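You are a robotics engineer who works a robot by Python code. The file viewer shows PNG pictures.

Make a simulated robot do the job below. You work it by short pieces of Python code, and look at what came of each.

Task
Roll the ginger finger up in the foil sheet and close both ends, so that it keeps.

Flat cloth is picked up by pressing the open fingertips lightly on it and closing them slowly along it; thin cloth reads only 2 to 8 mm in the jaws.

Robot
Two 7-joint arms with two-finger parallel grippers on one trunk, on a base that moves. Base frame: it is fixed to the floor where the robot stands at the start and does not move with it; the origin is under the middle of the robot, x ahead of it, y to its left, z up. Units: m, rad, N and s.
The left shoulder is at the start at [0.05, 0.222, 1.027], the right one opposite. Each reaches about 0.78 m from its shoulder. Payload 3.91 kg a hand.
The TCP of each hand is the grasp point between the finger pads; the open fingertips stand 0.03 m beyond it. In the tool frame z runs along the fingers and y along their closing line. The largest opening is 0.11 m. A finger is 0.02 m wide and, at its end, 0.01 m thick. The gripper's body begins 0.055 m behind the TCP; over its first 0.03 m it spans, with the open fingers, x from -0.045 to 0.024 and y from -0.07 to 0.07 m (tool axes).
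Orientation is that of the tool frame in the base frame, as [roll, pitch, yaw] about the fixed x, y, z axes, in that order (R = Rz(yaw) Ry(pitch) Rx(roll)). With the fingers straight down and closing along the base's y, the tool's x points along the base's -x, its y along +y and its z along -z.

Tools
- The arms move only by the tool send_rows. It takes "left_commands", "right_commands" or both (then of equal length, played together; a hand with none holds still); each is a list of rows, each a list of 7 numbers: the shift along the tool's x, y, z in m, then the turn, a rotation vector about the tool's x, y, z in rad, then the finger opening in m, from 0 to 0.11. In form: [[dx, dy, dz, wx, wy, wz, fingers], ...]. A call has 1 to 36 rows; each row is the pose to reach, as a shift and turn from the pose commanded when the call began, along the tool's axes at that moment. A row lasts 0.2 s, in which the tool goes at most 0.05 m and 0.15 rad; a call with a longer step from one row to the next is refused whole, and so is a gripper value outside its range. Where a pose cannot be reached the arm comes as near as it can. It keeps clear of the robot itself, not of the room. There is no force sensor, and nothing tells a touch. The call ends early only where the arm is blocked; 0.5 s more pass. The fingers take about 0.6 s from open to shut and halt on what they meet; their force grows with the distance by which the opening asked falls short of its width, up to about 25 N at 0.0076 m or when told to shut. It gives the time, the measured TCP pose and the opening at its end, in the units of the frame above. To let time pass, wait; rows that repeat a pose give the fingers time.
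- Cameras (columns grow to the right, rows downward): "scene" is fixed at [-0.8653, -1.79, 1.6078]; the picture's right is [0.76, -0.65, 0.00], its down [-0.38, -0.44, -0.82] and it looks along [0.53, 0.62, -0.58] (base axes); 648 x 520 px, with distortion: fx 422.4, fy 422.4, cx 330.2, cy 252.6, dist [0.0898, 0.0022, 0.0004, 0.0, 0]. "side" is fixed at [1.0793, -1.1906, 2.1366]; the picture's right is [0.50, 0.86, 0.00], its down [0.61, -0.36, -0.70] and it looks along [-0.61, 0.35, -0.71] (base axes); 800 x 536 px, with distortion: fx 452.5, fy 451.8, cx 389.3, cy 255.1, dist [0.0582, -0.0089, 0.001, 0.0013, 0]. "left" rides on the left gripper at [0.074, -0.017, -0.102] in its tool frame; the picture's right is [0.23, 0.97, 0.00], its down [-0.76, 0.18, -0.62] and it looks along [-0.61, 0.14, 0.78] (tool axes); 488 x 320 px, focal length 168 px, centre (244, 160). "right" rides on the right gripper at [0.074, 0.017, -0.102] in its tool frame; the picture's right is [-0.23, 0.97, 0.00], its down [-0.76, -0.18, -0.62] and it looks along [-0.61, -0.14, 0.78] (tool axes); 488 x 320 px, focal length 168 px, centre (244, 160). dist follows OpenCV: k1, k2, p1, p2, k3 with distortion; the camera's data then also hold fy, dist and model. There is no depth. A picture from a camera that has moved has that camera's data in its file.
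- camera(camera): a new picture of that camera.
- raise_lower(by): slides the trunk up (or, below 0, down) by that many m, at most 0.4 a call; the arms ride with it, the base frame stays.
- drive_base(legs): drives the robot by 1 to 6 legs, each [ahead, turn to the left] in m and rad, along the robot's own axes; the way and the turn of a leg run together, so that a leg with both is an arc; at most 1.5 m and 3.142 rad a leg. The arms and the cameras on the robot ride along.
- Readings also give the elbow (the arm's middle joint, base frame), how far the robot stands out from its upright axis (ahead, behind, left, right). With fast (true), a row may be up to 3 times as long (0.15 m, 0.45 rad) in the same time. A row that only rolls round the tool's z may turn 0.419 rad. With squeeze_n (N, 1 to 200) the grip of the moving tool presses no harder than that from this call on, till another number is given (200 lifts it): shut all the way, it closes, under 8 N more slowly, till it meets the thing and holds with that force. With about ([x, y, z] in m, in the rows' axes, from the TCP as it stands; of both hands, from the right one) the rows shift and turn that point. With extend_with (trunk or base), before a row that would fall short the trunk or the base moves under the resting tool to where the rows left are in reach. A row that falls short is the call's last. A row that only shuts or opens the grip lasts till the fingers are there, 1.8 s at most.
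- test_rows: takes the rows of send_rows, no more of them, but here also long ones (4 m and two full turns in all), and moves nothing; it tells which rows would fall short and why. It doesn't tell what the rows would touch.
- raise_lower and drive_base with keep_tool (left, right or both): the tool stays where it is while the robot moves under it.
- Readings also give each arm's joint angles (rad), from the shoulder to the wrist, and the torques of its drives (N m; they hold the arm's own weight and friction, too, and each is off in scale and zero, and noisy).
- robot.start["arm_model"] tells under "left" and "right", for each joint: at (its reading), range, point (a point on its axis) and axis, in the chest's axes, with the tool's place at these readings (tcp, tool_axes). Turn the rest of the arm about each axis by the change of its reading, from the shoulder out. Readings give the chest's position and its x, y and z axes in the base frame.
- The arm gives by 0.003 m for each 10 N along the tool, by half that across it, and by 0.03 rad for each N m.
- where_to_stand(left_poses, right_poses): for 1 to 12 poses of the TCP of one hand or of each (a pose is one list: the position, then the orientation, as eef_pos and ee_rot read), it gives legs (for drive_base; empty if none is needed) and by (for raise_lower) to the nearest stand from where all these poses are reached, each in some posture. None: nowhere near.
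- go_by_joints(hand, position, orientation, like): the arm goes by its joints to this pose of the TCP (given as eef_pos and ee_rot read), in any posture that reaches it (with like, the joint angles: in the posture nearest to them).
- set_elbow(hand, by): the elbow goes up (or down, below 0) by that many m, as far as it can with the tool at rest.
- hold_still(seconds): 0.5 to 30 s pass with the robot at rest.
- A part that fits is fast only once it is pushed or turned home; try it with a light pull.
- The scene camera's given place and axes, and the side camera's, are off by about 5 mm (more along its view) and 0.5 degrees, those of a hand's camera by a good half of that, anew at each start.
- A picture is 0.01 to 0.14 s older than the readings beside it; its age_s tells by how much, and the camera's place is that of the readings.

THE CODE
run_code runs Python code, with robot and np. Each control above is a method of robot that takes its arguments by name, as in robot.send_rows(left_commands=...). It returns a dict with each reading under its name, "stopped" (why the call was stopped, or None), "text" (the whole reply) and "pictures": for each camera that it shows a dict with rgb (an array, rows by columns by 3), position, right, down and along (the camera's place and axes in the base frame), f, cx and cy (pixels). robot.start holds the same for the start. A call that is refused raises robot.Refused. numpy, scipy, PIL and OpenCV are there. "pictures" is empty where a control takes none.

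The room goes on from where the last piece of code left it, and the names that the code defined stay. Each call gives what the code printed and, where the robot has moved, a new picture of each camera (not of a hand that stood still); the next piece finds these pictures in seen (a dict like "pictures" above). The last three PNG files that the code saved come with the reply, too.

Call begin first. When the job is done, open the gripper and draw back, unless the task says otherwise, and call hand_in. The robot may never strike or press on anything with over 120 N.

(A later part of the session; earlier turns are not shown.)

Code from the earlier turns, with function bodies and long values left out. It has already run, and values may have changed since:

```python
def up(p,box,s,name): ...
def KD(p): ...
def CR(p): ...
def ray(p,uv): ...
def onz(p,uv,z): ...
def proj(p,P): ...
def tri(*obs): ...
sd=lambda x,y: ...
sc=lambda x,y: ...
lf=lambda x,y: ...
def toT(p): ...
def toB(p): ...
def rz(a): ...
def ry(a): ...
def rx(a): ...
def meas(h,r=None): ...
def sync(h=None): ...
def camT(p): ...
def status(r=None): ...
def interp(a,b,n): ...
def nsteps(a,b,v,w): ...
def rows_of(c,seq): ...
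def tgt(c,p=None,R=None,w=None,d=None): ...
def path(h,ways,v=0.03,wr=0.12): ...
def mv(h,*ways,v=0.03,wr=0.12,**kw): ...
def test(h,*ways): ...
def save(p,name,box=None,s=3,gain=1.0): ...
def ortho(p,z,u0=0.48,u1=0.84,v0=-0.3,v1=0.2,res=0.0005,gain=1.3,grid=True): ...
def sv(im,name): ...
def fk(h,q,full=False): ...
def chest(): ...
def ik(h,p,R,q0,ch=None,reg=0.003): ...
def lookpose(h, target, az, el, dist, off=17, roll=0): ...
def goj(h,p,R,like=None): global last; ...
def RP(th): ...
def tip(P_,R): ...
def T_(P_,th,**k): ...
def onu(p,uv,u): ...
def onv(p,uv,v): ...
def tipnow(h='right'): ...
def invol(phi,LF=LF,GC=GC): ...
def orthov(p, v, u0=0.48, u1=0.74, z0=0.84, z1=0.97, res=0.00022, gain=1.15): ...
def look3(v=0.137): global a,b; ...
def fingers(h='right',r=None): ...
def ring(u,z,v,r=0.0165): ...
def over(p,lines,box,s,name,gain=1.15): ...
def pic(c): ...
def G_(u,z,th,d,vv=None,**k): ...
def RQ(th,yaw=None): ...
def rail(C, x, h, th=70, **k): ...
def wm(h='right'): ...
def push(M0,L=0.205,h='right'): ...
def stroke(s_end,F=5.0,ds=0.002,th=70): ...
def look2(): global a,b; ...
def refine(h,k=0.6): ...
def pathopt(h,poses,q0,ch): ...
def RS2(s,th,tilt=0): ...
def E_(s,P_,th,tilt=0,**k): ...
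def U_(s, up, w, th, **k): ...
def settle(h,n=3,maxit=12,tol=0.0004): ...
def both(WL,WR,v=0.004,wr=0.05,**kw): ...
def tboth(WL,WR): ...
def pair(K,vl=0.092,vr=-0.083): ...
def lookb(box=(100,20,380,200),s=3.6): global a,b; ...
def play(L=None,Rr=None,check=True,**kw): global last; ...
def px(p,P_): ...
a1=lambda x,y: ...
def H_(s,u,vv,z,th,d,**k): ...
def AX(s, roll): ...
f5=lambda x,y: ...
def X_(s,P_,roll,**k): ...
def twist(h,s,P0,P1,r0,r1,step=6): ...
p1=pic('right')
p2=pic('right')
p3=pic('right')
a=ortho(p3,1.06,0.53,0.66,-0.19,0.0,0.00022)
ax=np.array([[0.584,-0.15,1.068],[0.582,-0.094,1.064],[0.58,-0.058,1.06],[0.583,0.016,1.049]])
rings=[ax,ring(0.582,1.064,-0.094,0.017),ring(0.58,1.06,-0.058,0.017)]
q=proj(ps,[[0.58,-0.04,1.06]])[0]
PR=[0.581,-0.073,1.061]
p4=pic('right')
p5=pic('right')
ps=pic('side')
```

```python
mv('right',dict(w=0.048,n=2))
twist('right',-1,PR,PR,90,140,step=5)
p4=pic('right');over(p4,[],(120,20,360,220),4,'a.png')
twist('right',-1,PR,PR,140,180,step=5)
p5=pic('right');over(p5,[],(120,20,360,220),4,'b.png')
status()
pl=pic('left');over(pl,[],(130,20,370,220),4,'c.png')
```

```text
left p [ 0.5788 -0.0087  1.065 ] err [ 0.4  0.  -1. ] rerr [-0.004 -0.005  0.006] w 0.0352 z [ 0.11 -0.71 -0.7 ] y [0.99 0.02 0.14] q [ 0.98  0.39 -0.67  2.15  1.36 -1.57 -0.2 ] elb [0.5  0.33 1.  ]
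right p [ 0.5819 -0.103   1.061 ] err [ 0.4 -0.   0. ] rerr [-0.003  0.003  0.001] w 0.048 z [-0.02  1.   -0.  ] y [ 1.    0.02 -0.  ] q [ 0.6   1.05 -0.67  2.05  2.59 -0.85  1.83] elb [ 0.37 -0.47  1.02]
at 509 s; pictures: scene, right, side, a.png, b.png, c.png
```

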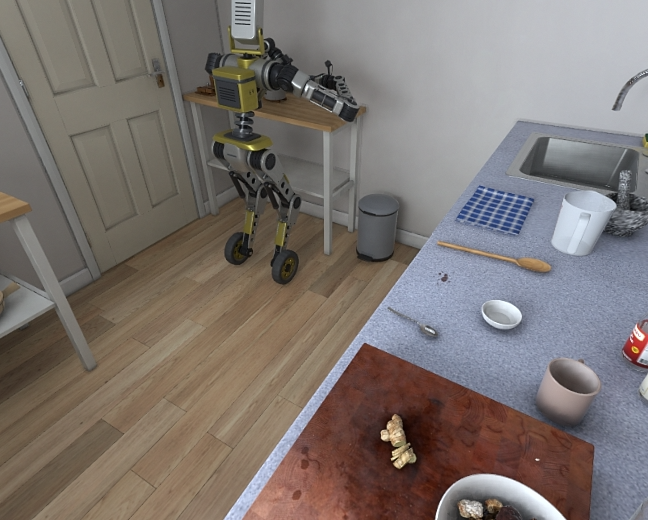

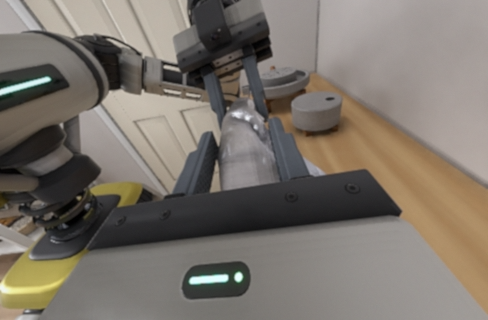

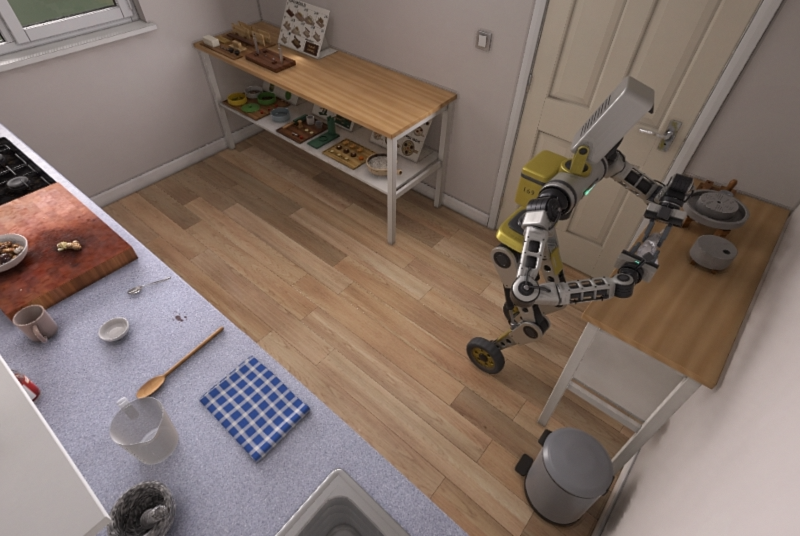

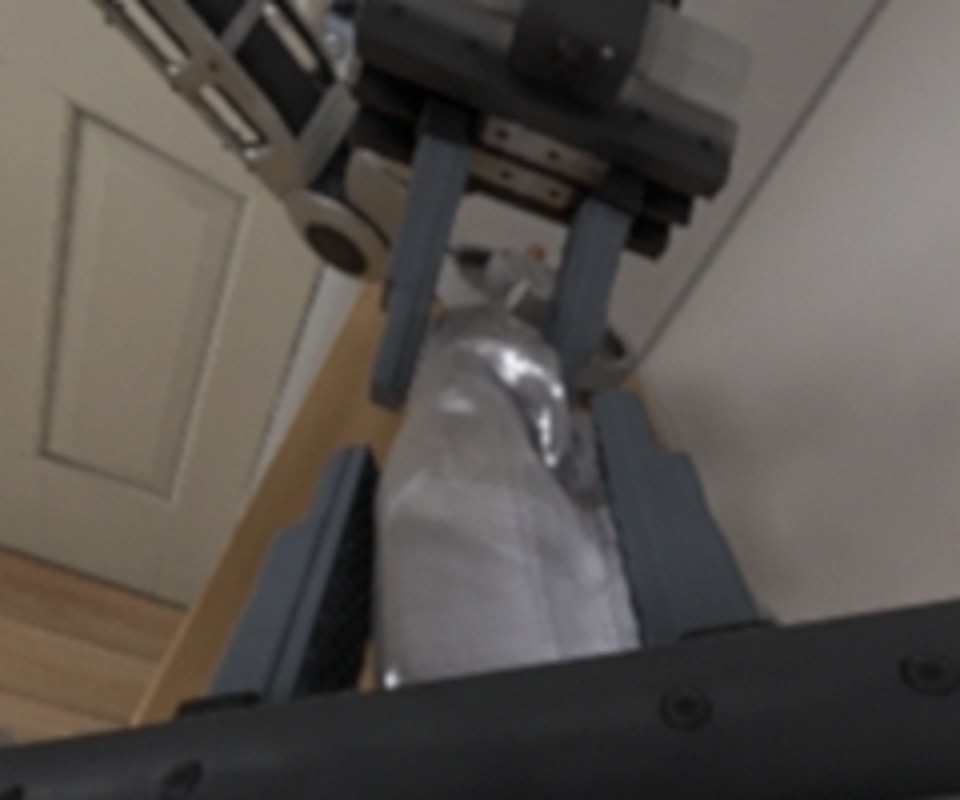

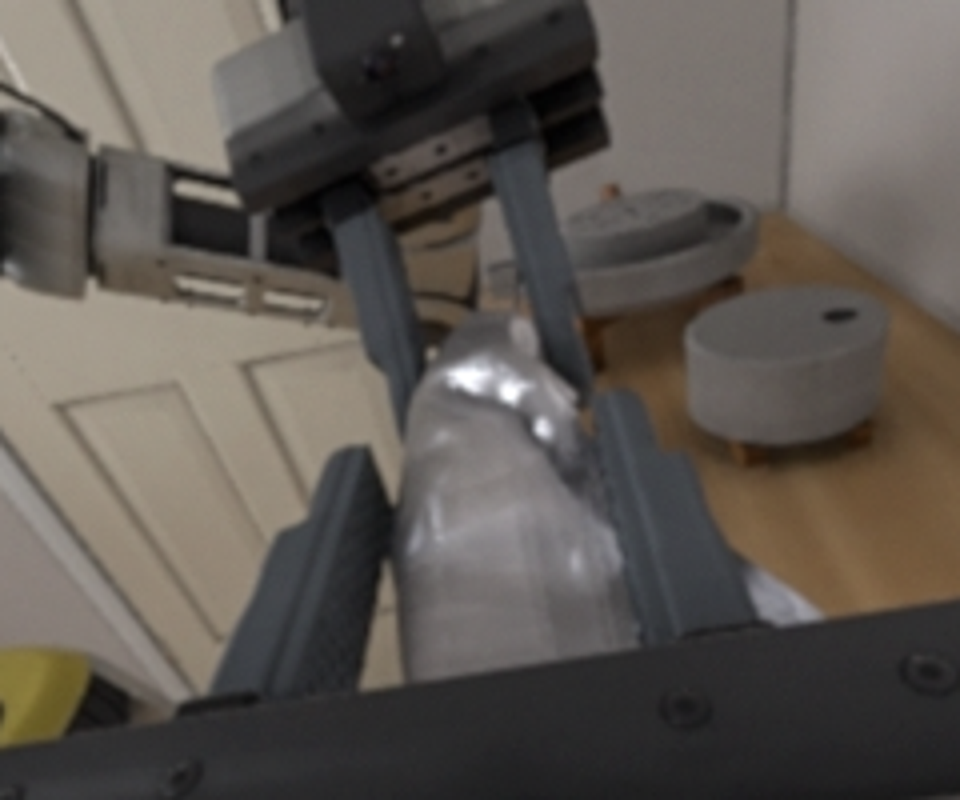

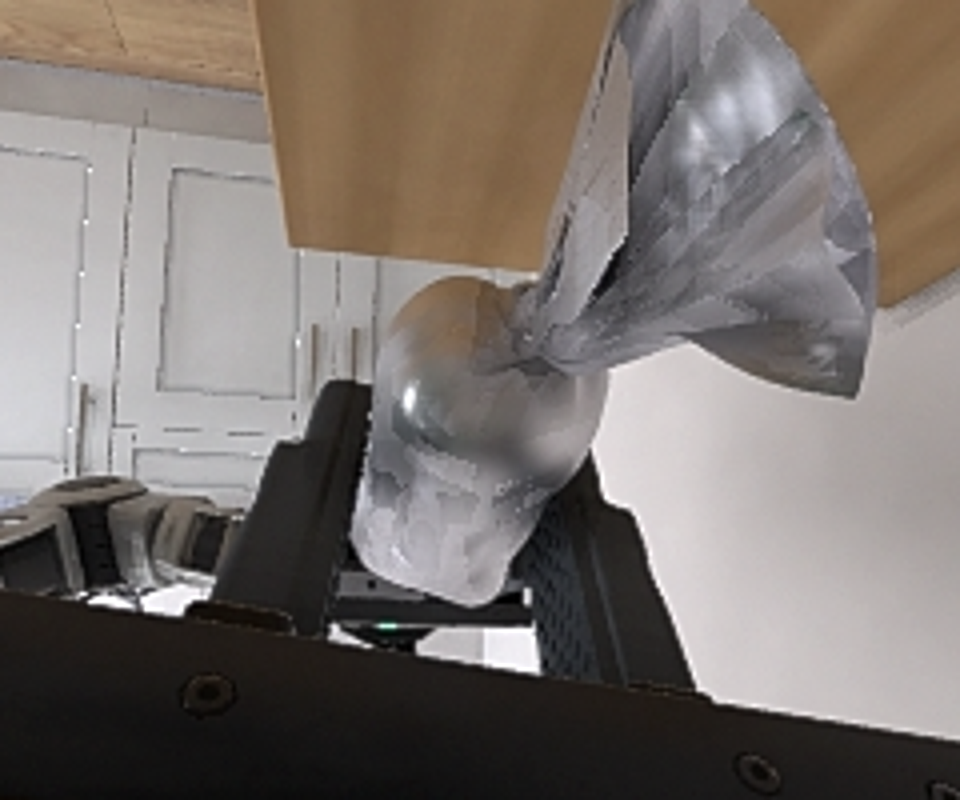

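```python
mv('right',dict(w=0.044,n=2))
twist('right',-1,PR,PR,180,235,step=5)
p4=pic('right');over(p4,[],(120,20,360,220),4,'a.png')
status()
mv('right',dict(w=0.02,n=8),dict(n=3),squeeze_n=10)
p5=pic('right');over(p5,[],(120,20,360,220),4,'b.png')
status()
pl=pic('left');over(pl,[],(130,20,370,220),4,'c.png')
```

```text
left p [ 0.5787 -0.0088  1.065 ] err [ 0.3 -0.  -1. ] rerr [-0.007 -0.004  0.002] w 0.0352 z [ 0.11 -0.71 -0.7 ] y [0.99 0.02 0.14] q [ 0.98  0.4  -0.67  2.15  1.36 -1.57 -0.2 ] elb [0.5  0.33 1.  ]
right p [ 0.5813 -0.104   1.0615] err [-0.2 -1.   0.5] rerr [-0.006 -0.002 -0.005] w 0.0429 z [-0.01  1.   -0.01] y [ 0.58  0.   -0.82] q [ 0.66  1.09 -0.76  2.05  2.66 -0.82  2.73] elb [ 0.37 -0.48  1.03]
left p [ 0.5785 -0.0082  1.0653] err [ 0.2  0.5 -0.7] rerr [-0.007 -0.004 -0.   ] w 0.0352 z [ 0.11 -0.71 -0.7 ] y [0.99 0.01 0.14] q [ 0.98  0.4  -0.67  2.15  1.36 -1.57 -0.2 ] elb [0.5  0.33 1.  ]
right p [ 0.5814 -0.1038  1.0602] err [-0.  -0.8 -0.8] rerr [-0.002  0.002 -0.008] w 0.0217 z [-0.01  1.   -0.  ] y [ 0.57  0.   -0.82] q [ 0.66  1.09 -0.76  2.05  2.66 -0.82  2.72] elb [ 0.36 -0.48  1.03]
at 515 s; pictures: scene, right, side, a.png, b.png, c.png
```

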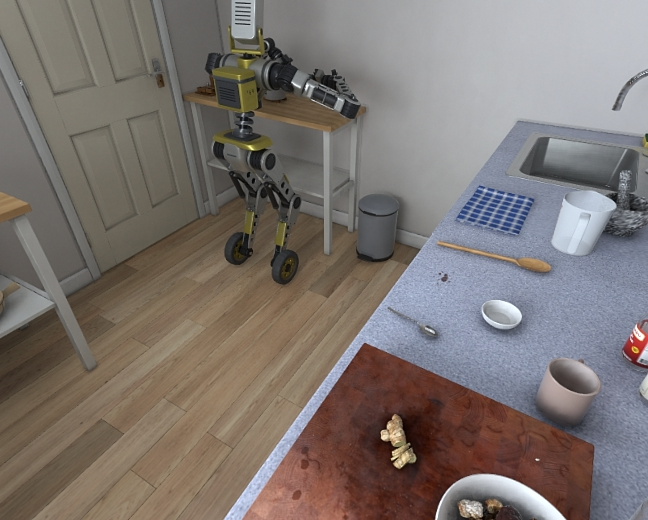

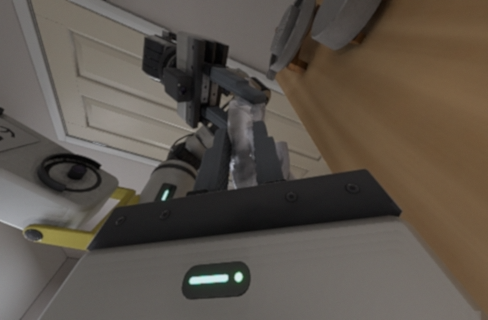

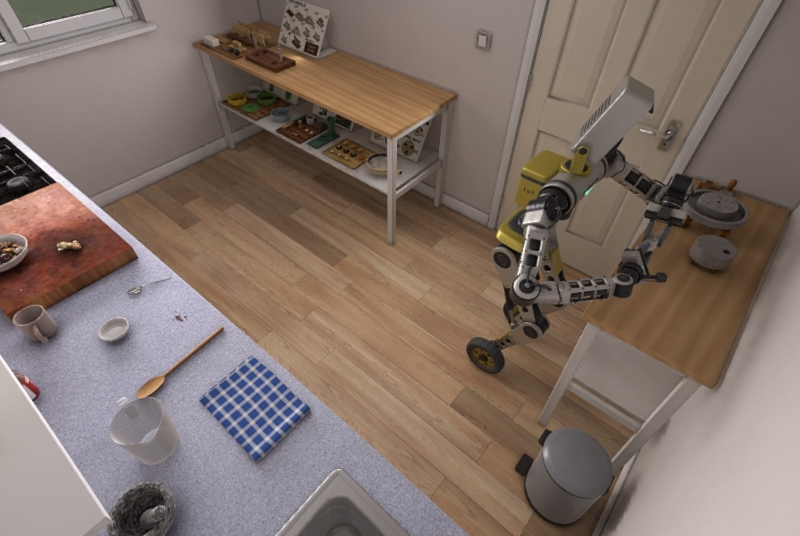

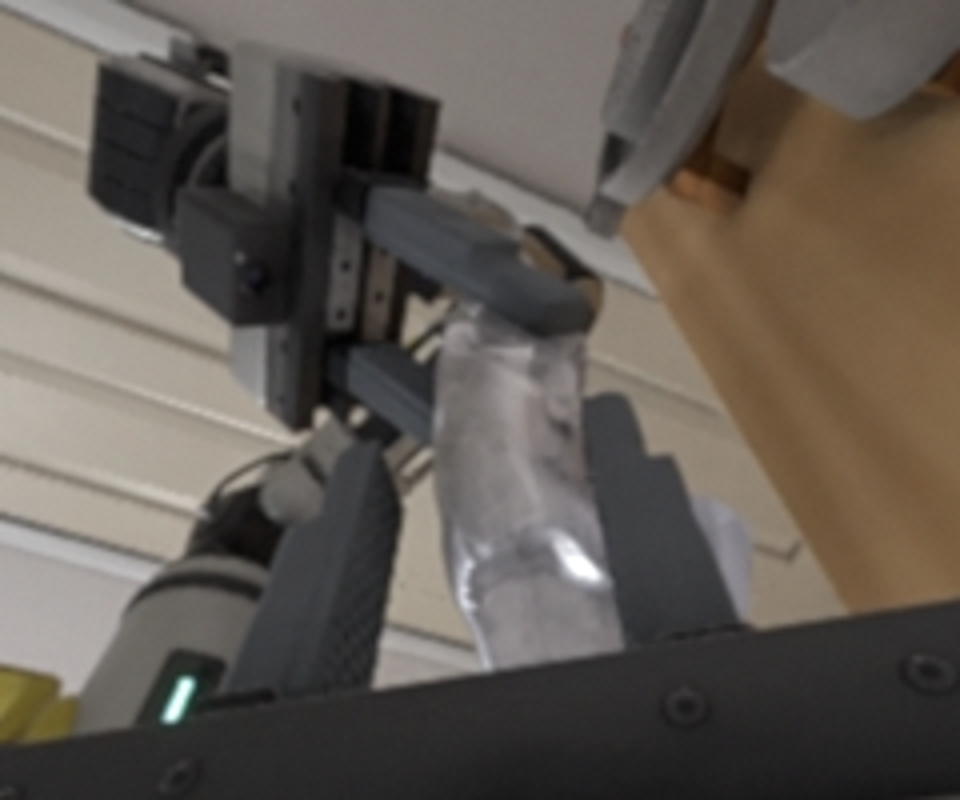

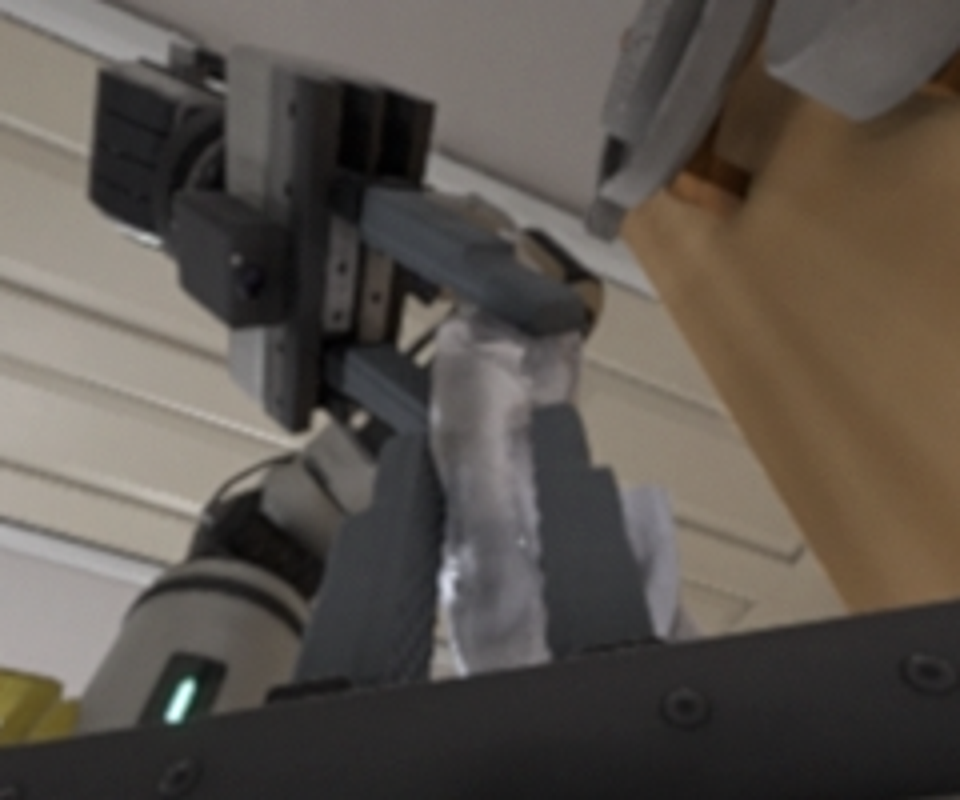

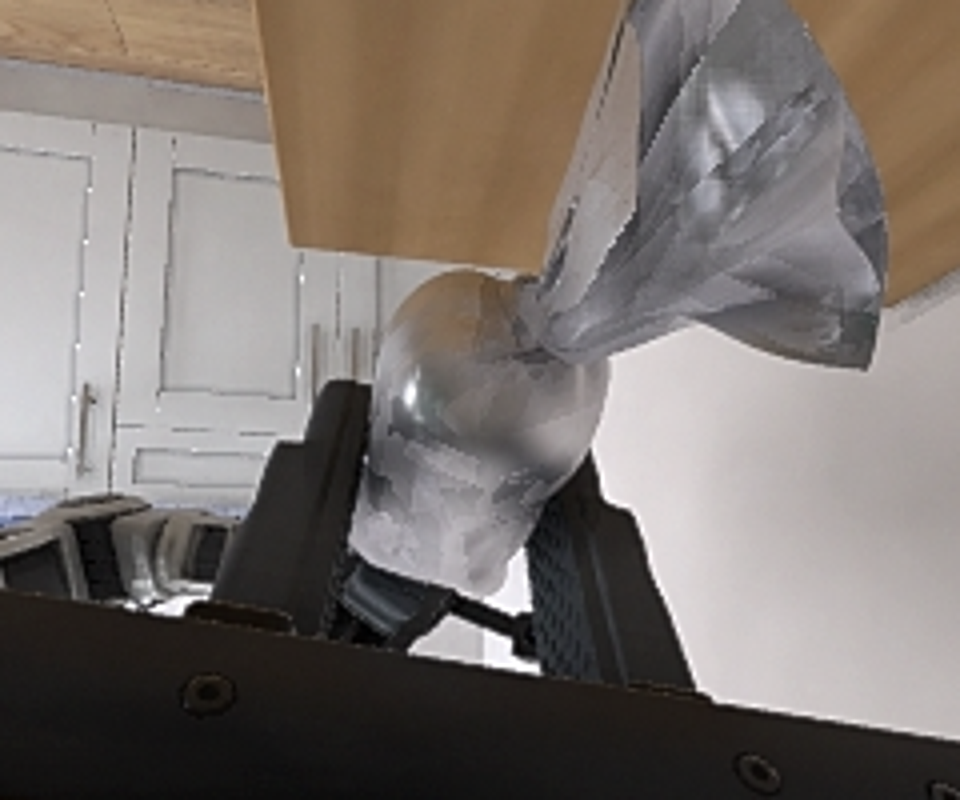

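```python
mv('right',dict(w=0.085,n=8))
PO=[0.582,-0.14,1.061]
mv('right',X_(-1,PO,235),v=0.012)
e1=pic('right');over(e1,[],(140,20,340,200),4.5,'a.png')
mv('right',X_(-1,[0.582,-0.16,1.061],200),X_(-1,[0.582,-0.16,1.061],160),v=0.012)
e2=pic('right');over(e2,[],(140,20,340,200),4.5,'b.png')
mv('right',X_(-1,[0.582,-0.16,1.061],120),X_(-1,[0.582,-0.16,1.061],80),v=0.012)
e3=pic('right');over(e3,[],(140,20,340,200),4.5,'c.png')
status()
```

```text
left p [ 0.5788 -0.0087  1.0651] err [ 0.4  0.  -0.9] rerr [-0.007 -0.004  0.005] w 0.0352 z [ 0.11 -0.71 -0.7 ] y [0.99 0.02 0.14] q [ 0.98  0.4  -0.67  2.15  1.36 -1.57 -0.2 ] elb [0.5  0.33 1.  ]
right p [ 0.5816 -0.1906  1.0612] err [-0.9 -0.6  0.2] rerr [-0.    -0.003 -0.005] w 0.0847 z [-0.01  1.   -0.  ] y [-0.18 -0.    0.98] q [ 0.26  0.57  0.16  1.93  2.17 -1.52  0.46] elb [ 0.34 -0.39  0.9 ]
at 526 s; pictures: scene, right, side, a.png, b.png, c.png
```

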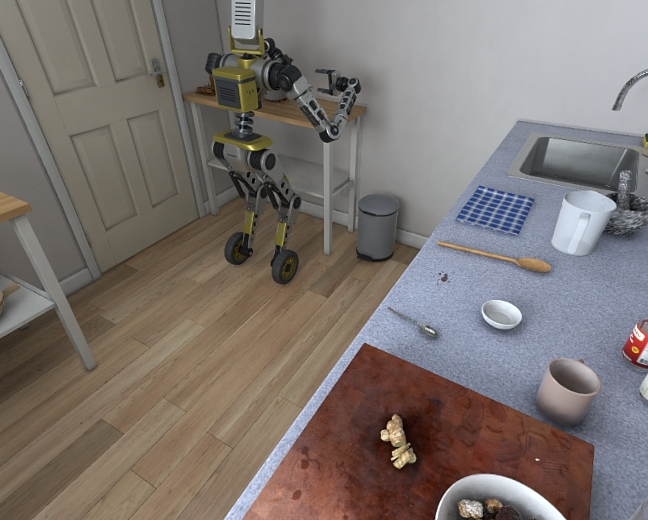

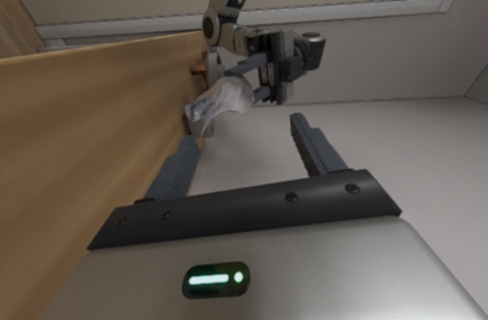

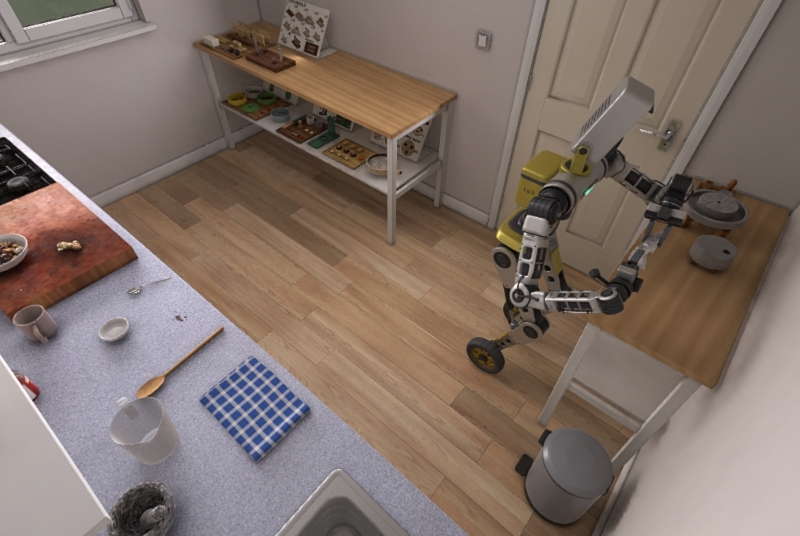

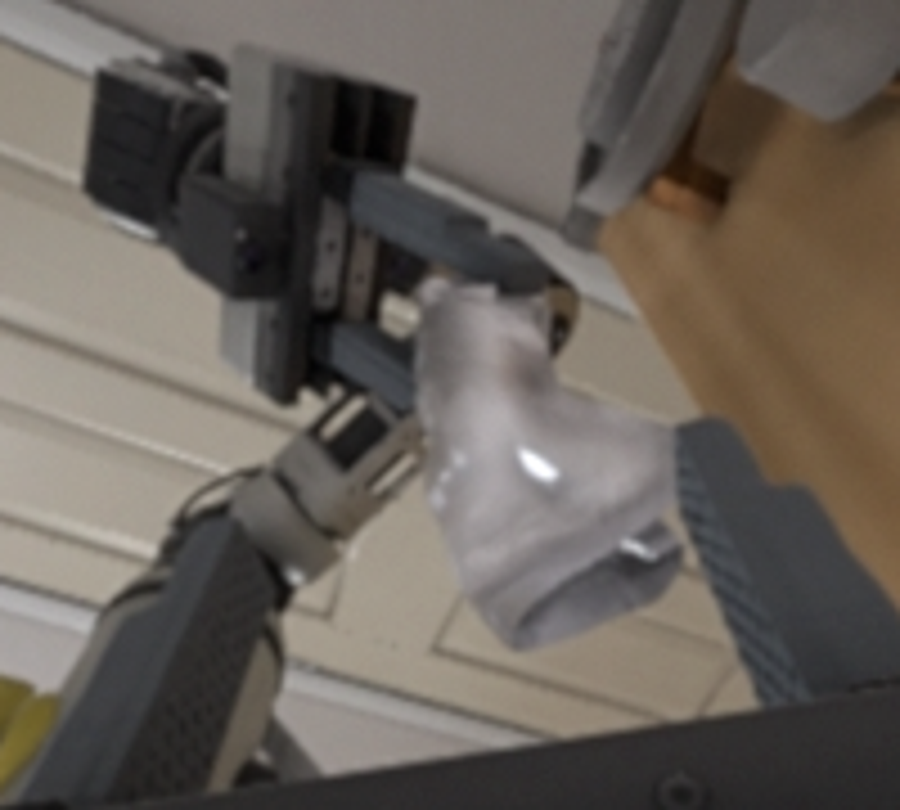

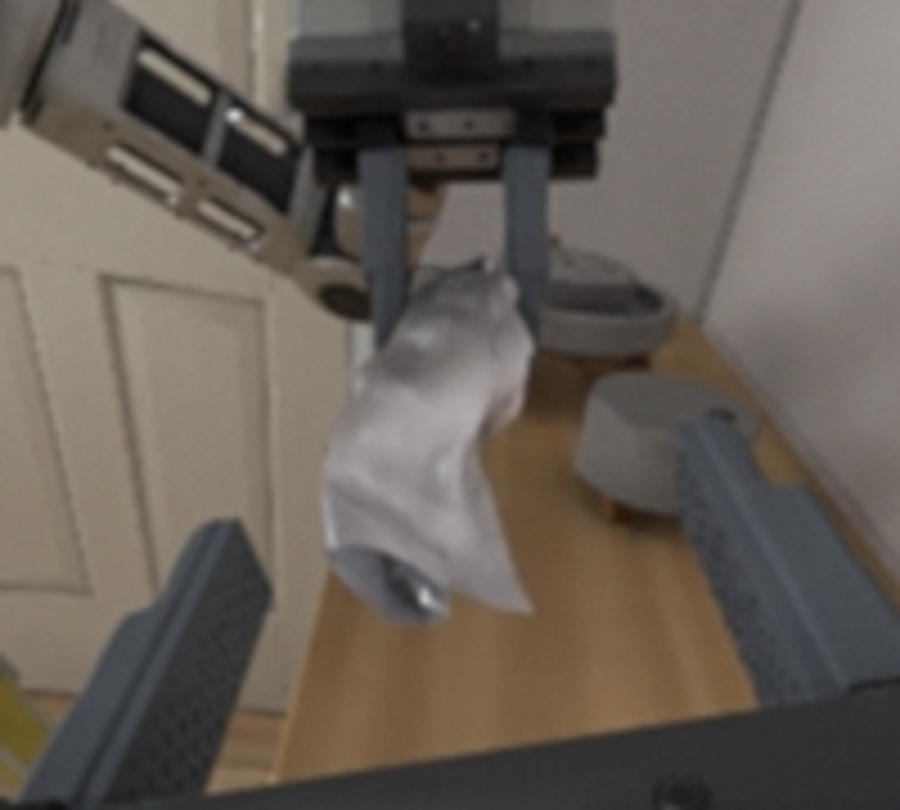

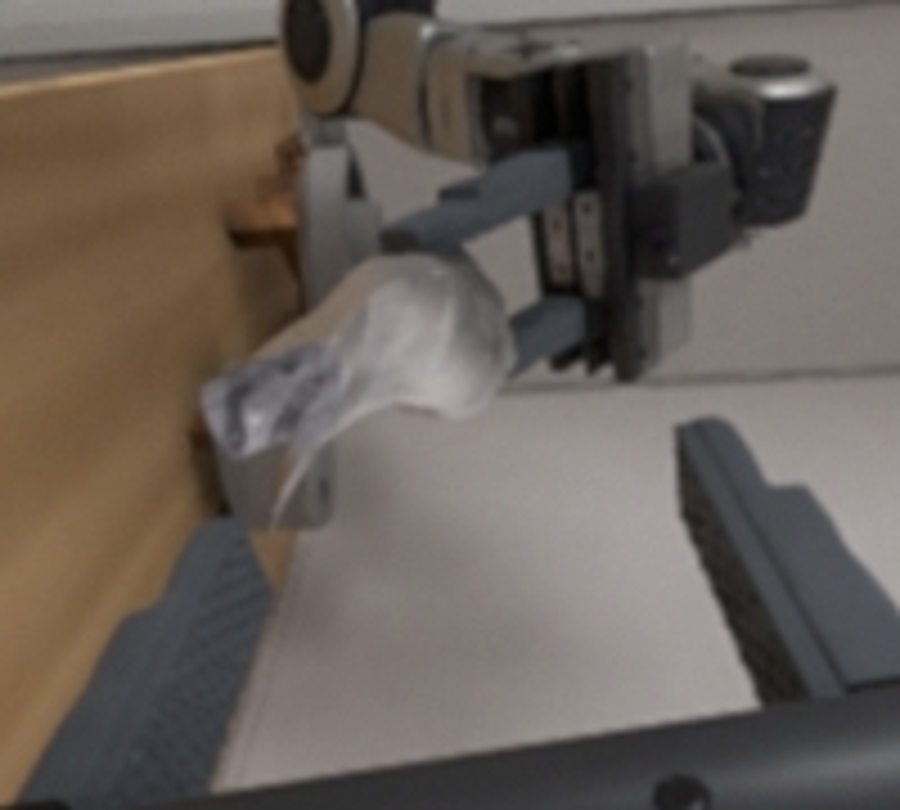

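```python
print('corner',tri((e2,(258.2,156)),(e3,(200.7,137.8))))
print('top',tri((e2,(213.3,142.2)),(e3,(214.4,96.7)),(e1,(254.4,163.3))))
print('bot',tri((e2,(236.7,157.8)),(e3,(185.6,106.7)),(e1,(291,144.4))))
rings=[ring(0.580,1.060,-0.085,0.012),ring(0.580,1.060,-0.058,0.017),ring(0.578,1.055,-0.105,0.005)]
for e,nm in ((e1,'a.png'),(e2,'b.png'),(e3,'c.png')): over(e,rings,(140,20,340,200),4.5,nm)
print(rings[0][:2])
```

```text
corner (array([ 0.6068, -0.1229,  1.0095]), [0.0001, 0.0001])
top (array([ 0.5543, -0.1421,  1.0372]), [0.0019, 0.0009, 0.0022])
bot (array([ 0.576 , -0.1132,  0.9984]), [0.0048, 0.0031, 0.0028])
[[ 0.592      -0.085       1.06      ]
 [ 0.59159111 -0.085       1.06310583]]
at 526 s; pictures: a.png, b.png, c.png
```

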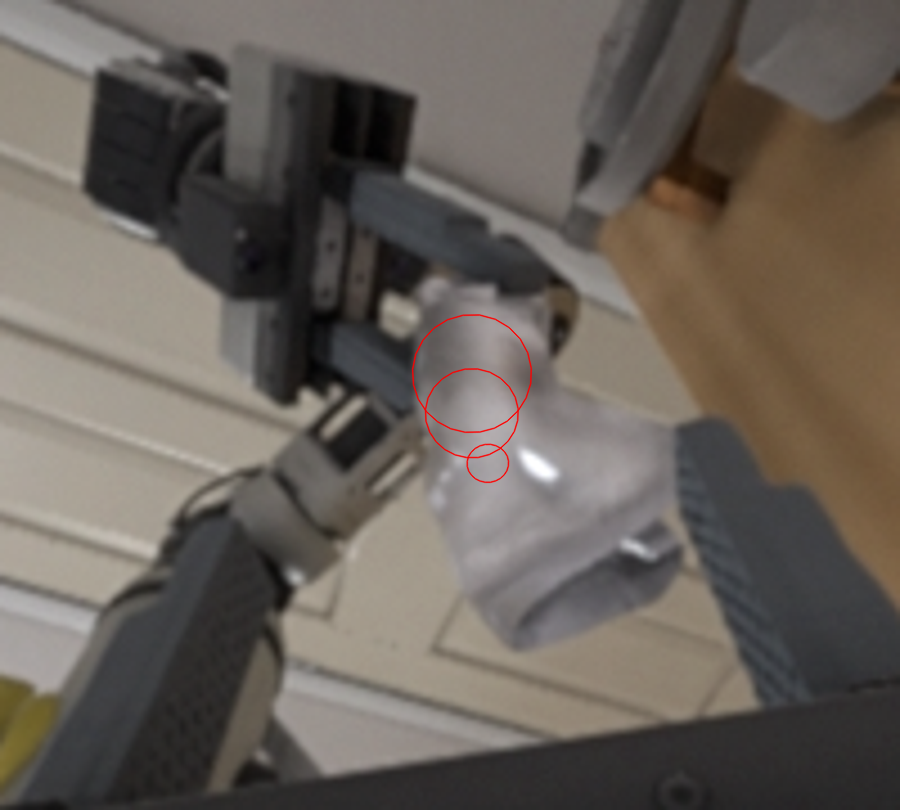

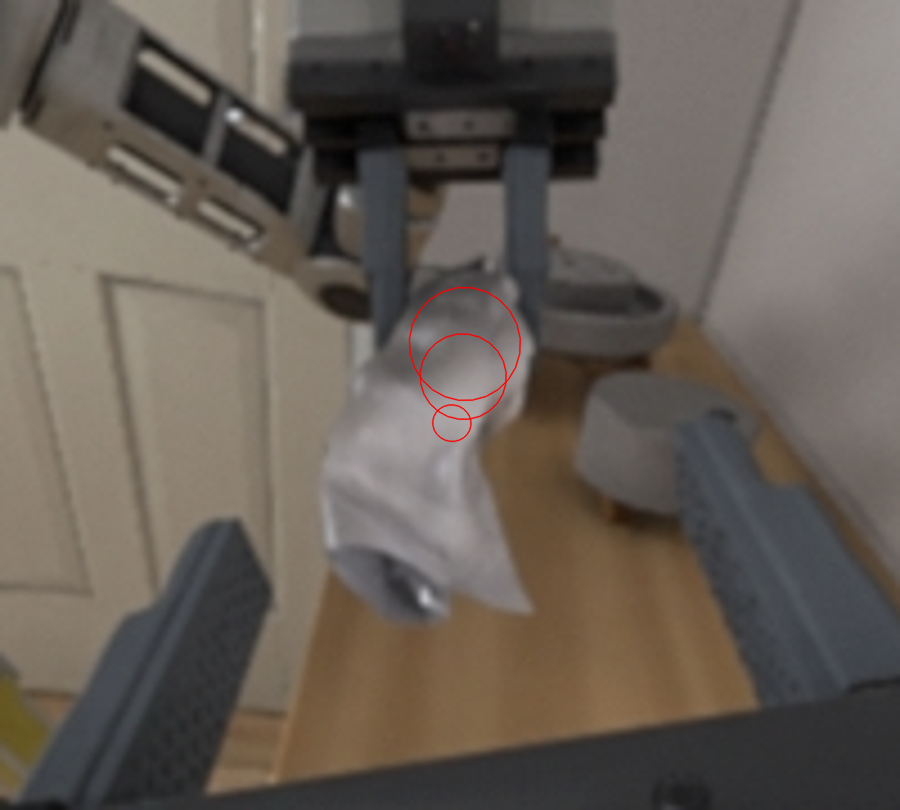

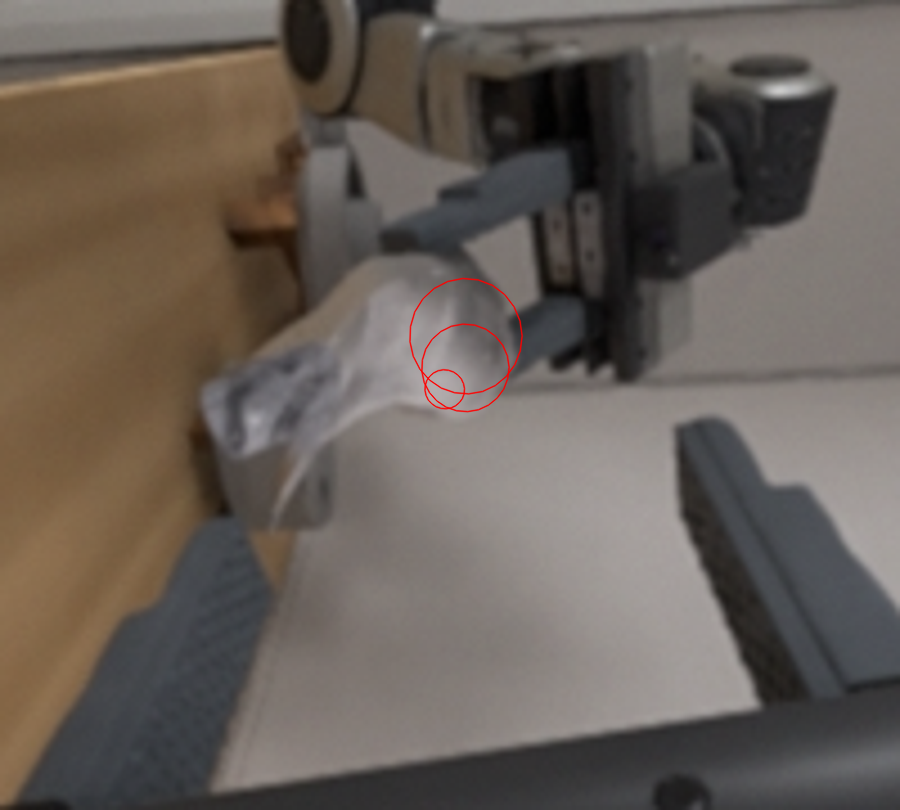

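```python
mv('right',X_(-1,[0.579,-0.16,1.038],85,w=0.11),v=0.012)
mv('right',X_(-1,[0.579,-0.101,1.038],85),v=0.012)
e1=pic('right');over(e1,[],(120,20,360,220),4,'a.png')
mv('right',X_(-1,[0.579,-0.101,1.056],85,w=0.075,n=8),dict(w=0.04,n=8),squeeze_n=12)
e2=pic('right');over(e2,[],(120,20,360,220),4,'b.png')
status()
```

```text
left p [ 0.5788 -0.0087  1.0651] err [ 0.4  0.  -0.9] rerr [-0.007 -0.005  0.005] w 0.0352 z [ 0.11 -0.71 -0.7 ] y [0.99 0.02 0.14] q [ 0.98  0.4  -0.67  2.15  1.36 -1.57 -0.2 ] elb [0.5  0.33 1.  ]
right p [ 0.5795 -0.1318  1.0548] err [-0.  -0.8 -1.2] rerr [-0.003 -0.007 -0.006] w 0.0407 z [-0.01  1.   -0.  ] y [-0.09  0.    1.  ] q [ 0.26  0.51  0.02  2.03  2.05 -1.38  0.58] elb [ 0.35 -0.37  0.89]
at 532 s; pictures: scene, right, side, a.png, b.png
```

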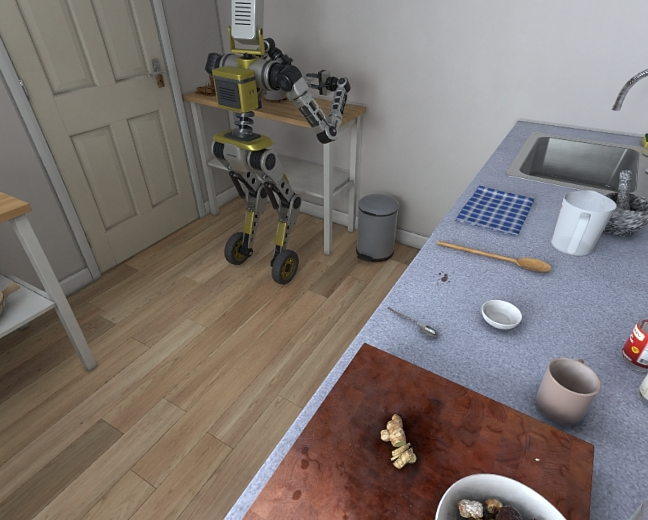

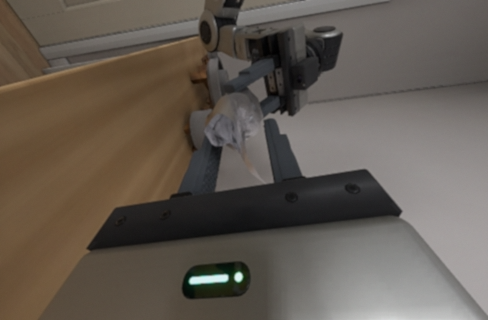

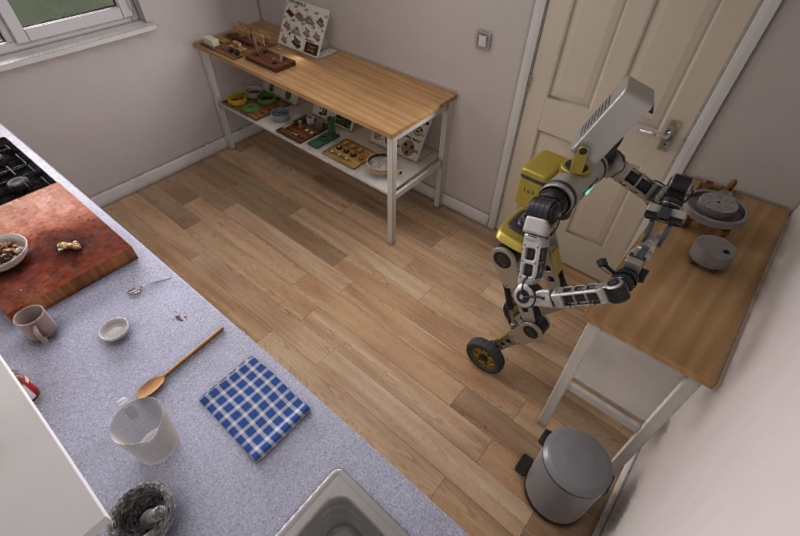

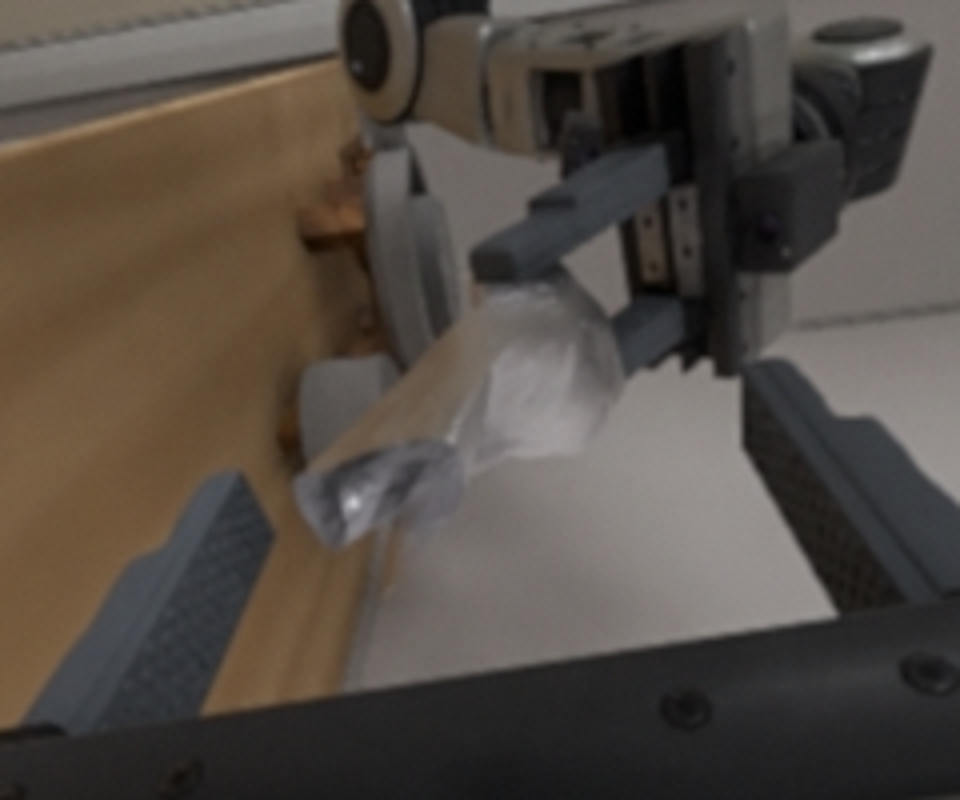

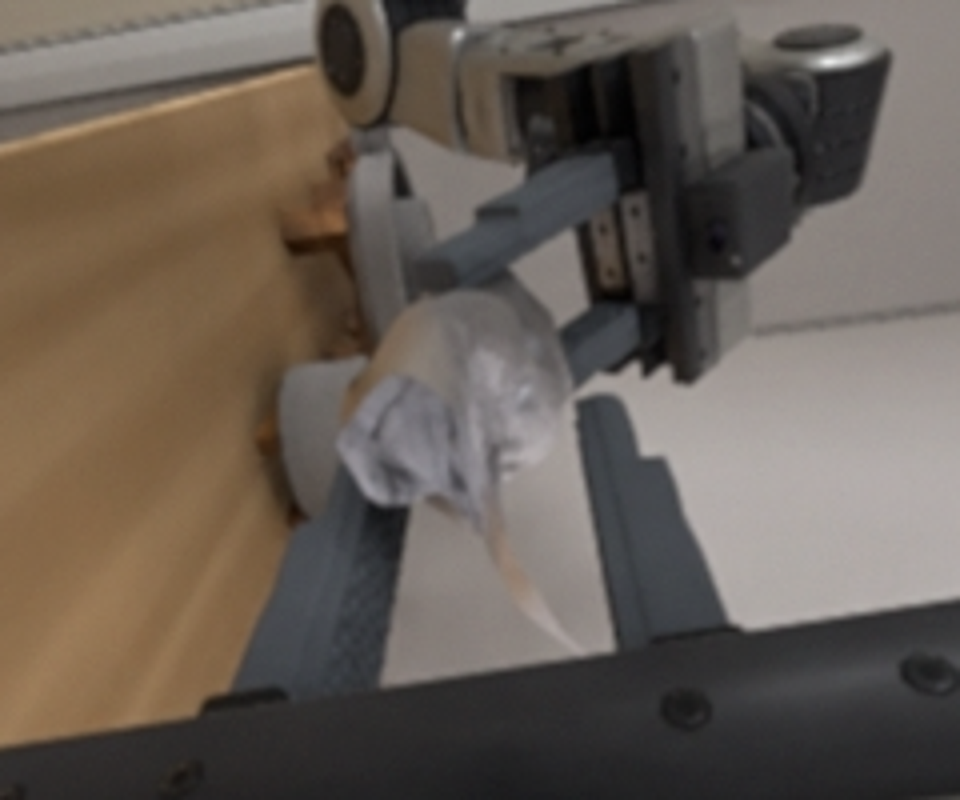

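```python
mv('right',dict(w=0.10,n=6),X_(-1,[0.579,-0.16,1.05],85),v=0.012)
e1=pic('right');over(e1,[],(140,20,340,200),4.5,'a.png')
mv('right',X_(-1,[0.579,-0.16,1.05],130),X_(-1,[0.579,-0.16,1.05],170),v=0.012)
e2=pic('right');over(e2,[],(140,20,340,200),4.5,'b.png')
status()
ps=pic('side')
over(ps,[],(int(q[0]-50),int(q[1]-45),int(q[0]+50),int(q[1]+45)),9,'c.png')
```

```text
left p [ 0.5787 -0.0087  1.0651] err [ 0.3  0.1 -0.9] rerr [-0.005 -0.004  0.002] w 0.0352 z [ 0.11 -0.71 -0.7 ] y [0.99 0.02 0.14] q [ 0.98  0.4  -0.67  2.15  1.36 -1.57 -0.2 ] elb [0.5  0.33 1.  ]
right p [ 0.5795 -0.1907  1.0499] err [-0.  -0.7 -0.1] rerr [-0.    -0.004 -0.005] w 0.1005 z [-0.01  1.   -0.  ] y [0.98 0.01 0.18] q [ 0.2   0.89 -0.05  1.93  2.42 -1.28  1.78] elb [ 0.32 -0.46  0.96]
at 539 s; pictures: scene, right, side, a.png, b.png, c.png
```

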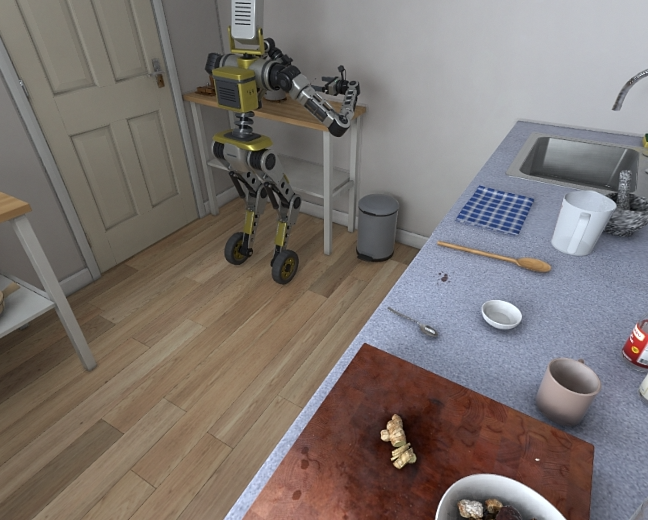

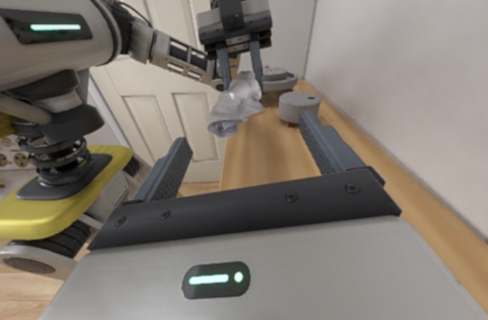

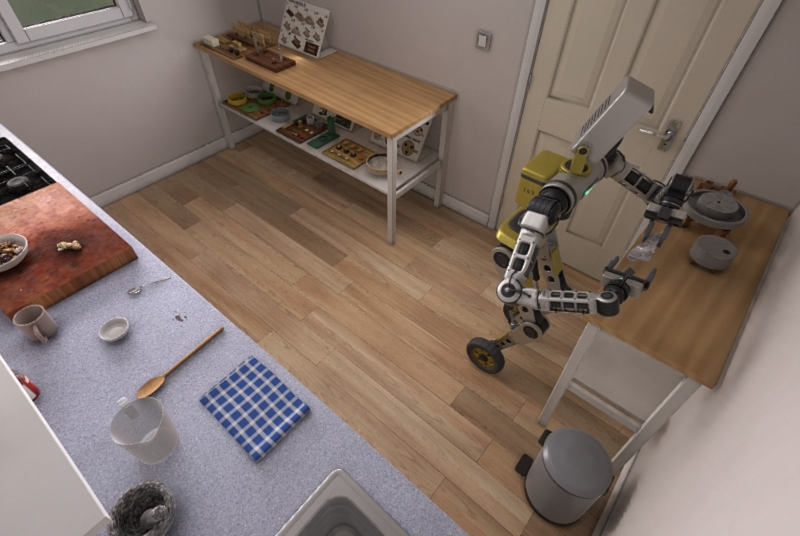

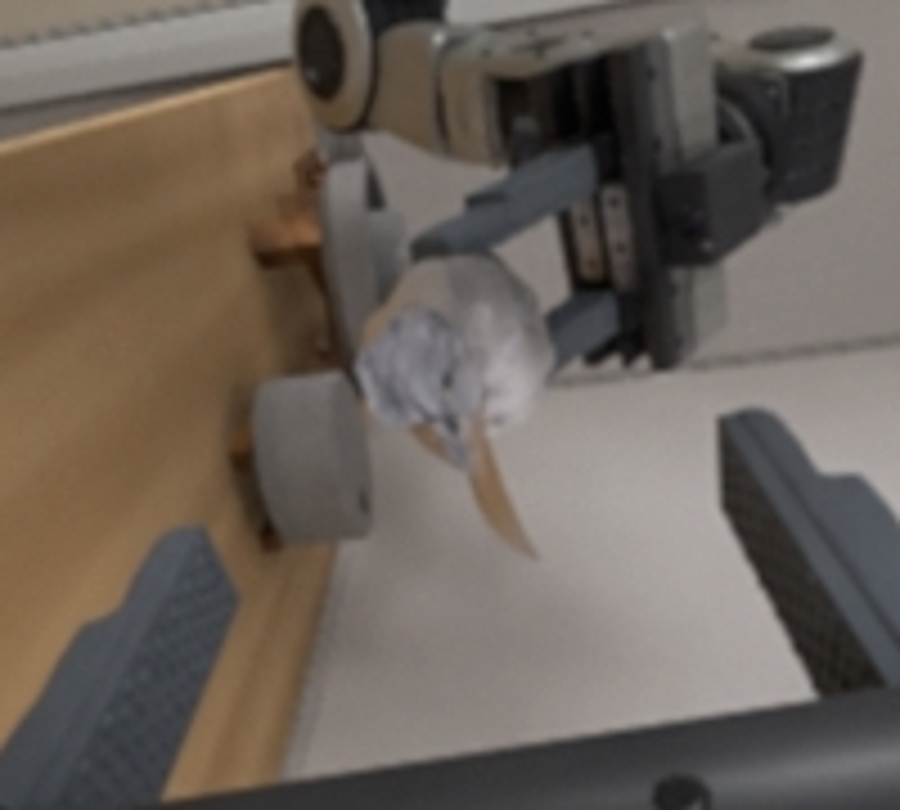

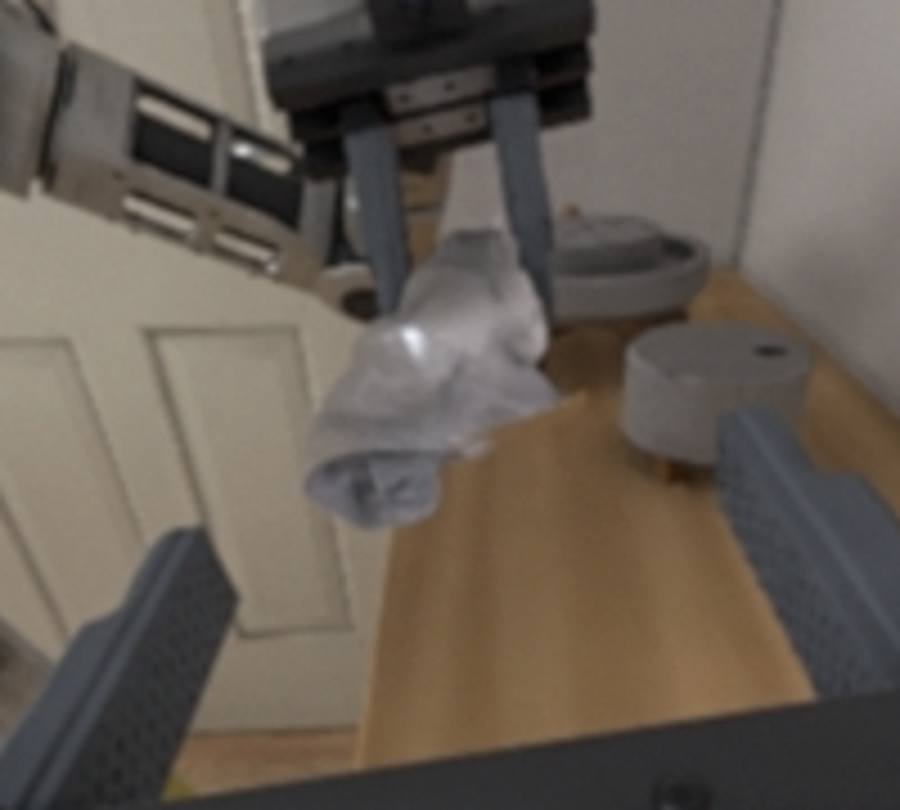

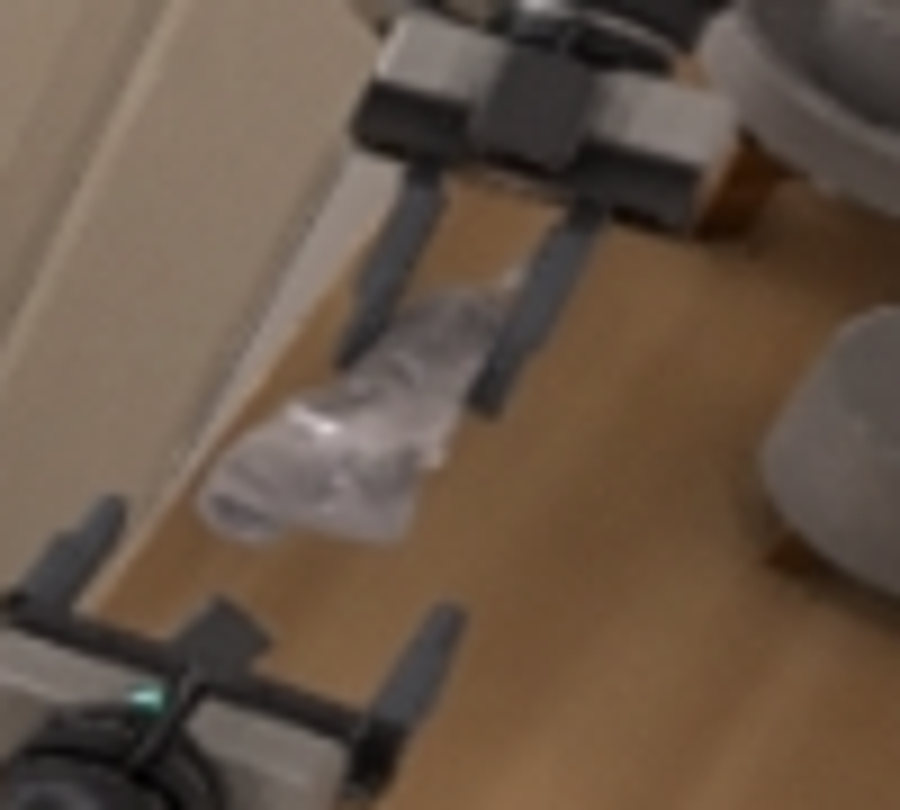

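```python
print('corner',tri((e1,(260,144.4)),(e2,(270,108.4))))
print('tube',tri((e1,(233.3,103.3)),(e2,(223.3,128.9))))
mv('right',X_(-1,[0.575,-0.16,1.052],160,w=0.11),X_(-1,[0.575,-0.100,1.052],160),v=0.012)
e1=pic('right');over(e1,[],(120,20,360,220),4,'a.png')
mv('right',X_(-1,[0.579,-0.100,1.054],160,w=0.05,n=10),squeeze_n=12)
e2=pic('right');over(e2,[],(120,20,360,220),4,'b.png')
status()
```

```text
corner (array([ 0.6049, -0.1398,  1.0639]), [0.001, 0.001])
tube (array([ 0.5583, -0.1367,  1.0429]), [0.0011, 0.0011])
left p [ 0.5788 -0.0087  1.0651] err [ 0.4  0.  -0.9] rerr [-0.007 -0.005  0.004] w 0.0347 z [ 0.11 -0.71 -0.7 ] y [0.99 0.02 0.14] q [ 0.98  0.4  -0.67  2.15  1.36 -1.57 -0.2 ] elb [0.5  0.33 1.  ]
right p [ 0.5797 -0.1305  1.0535] err [ 0.2 -0.5 -0.5] rerr [ 0.002 -0.001 -0.006] w 0.0477 z [-0.01  1.    0.  ] y [0.94 0.01 0.34] q [ 0.28  0.78 -0.17  2.02  2.27 -1.15  1.73] elb [ 0.34 -0.43  0.94]
at 545 s; pictures: scene, right, side, a.png, b.png
```

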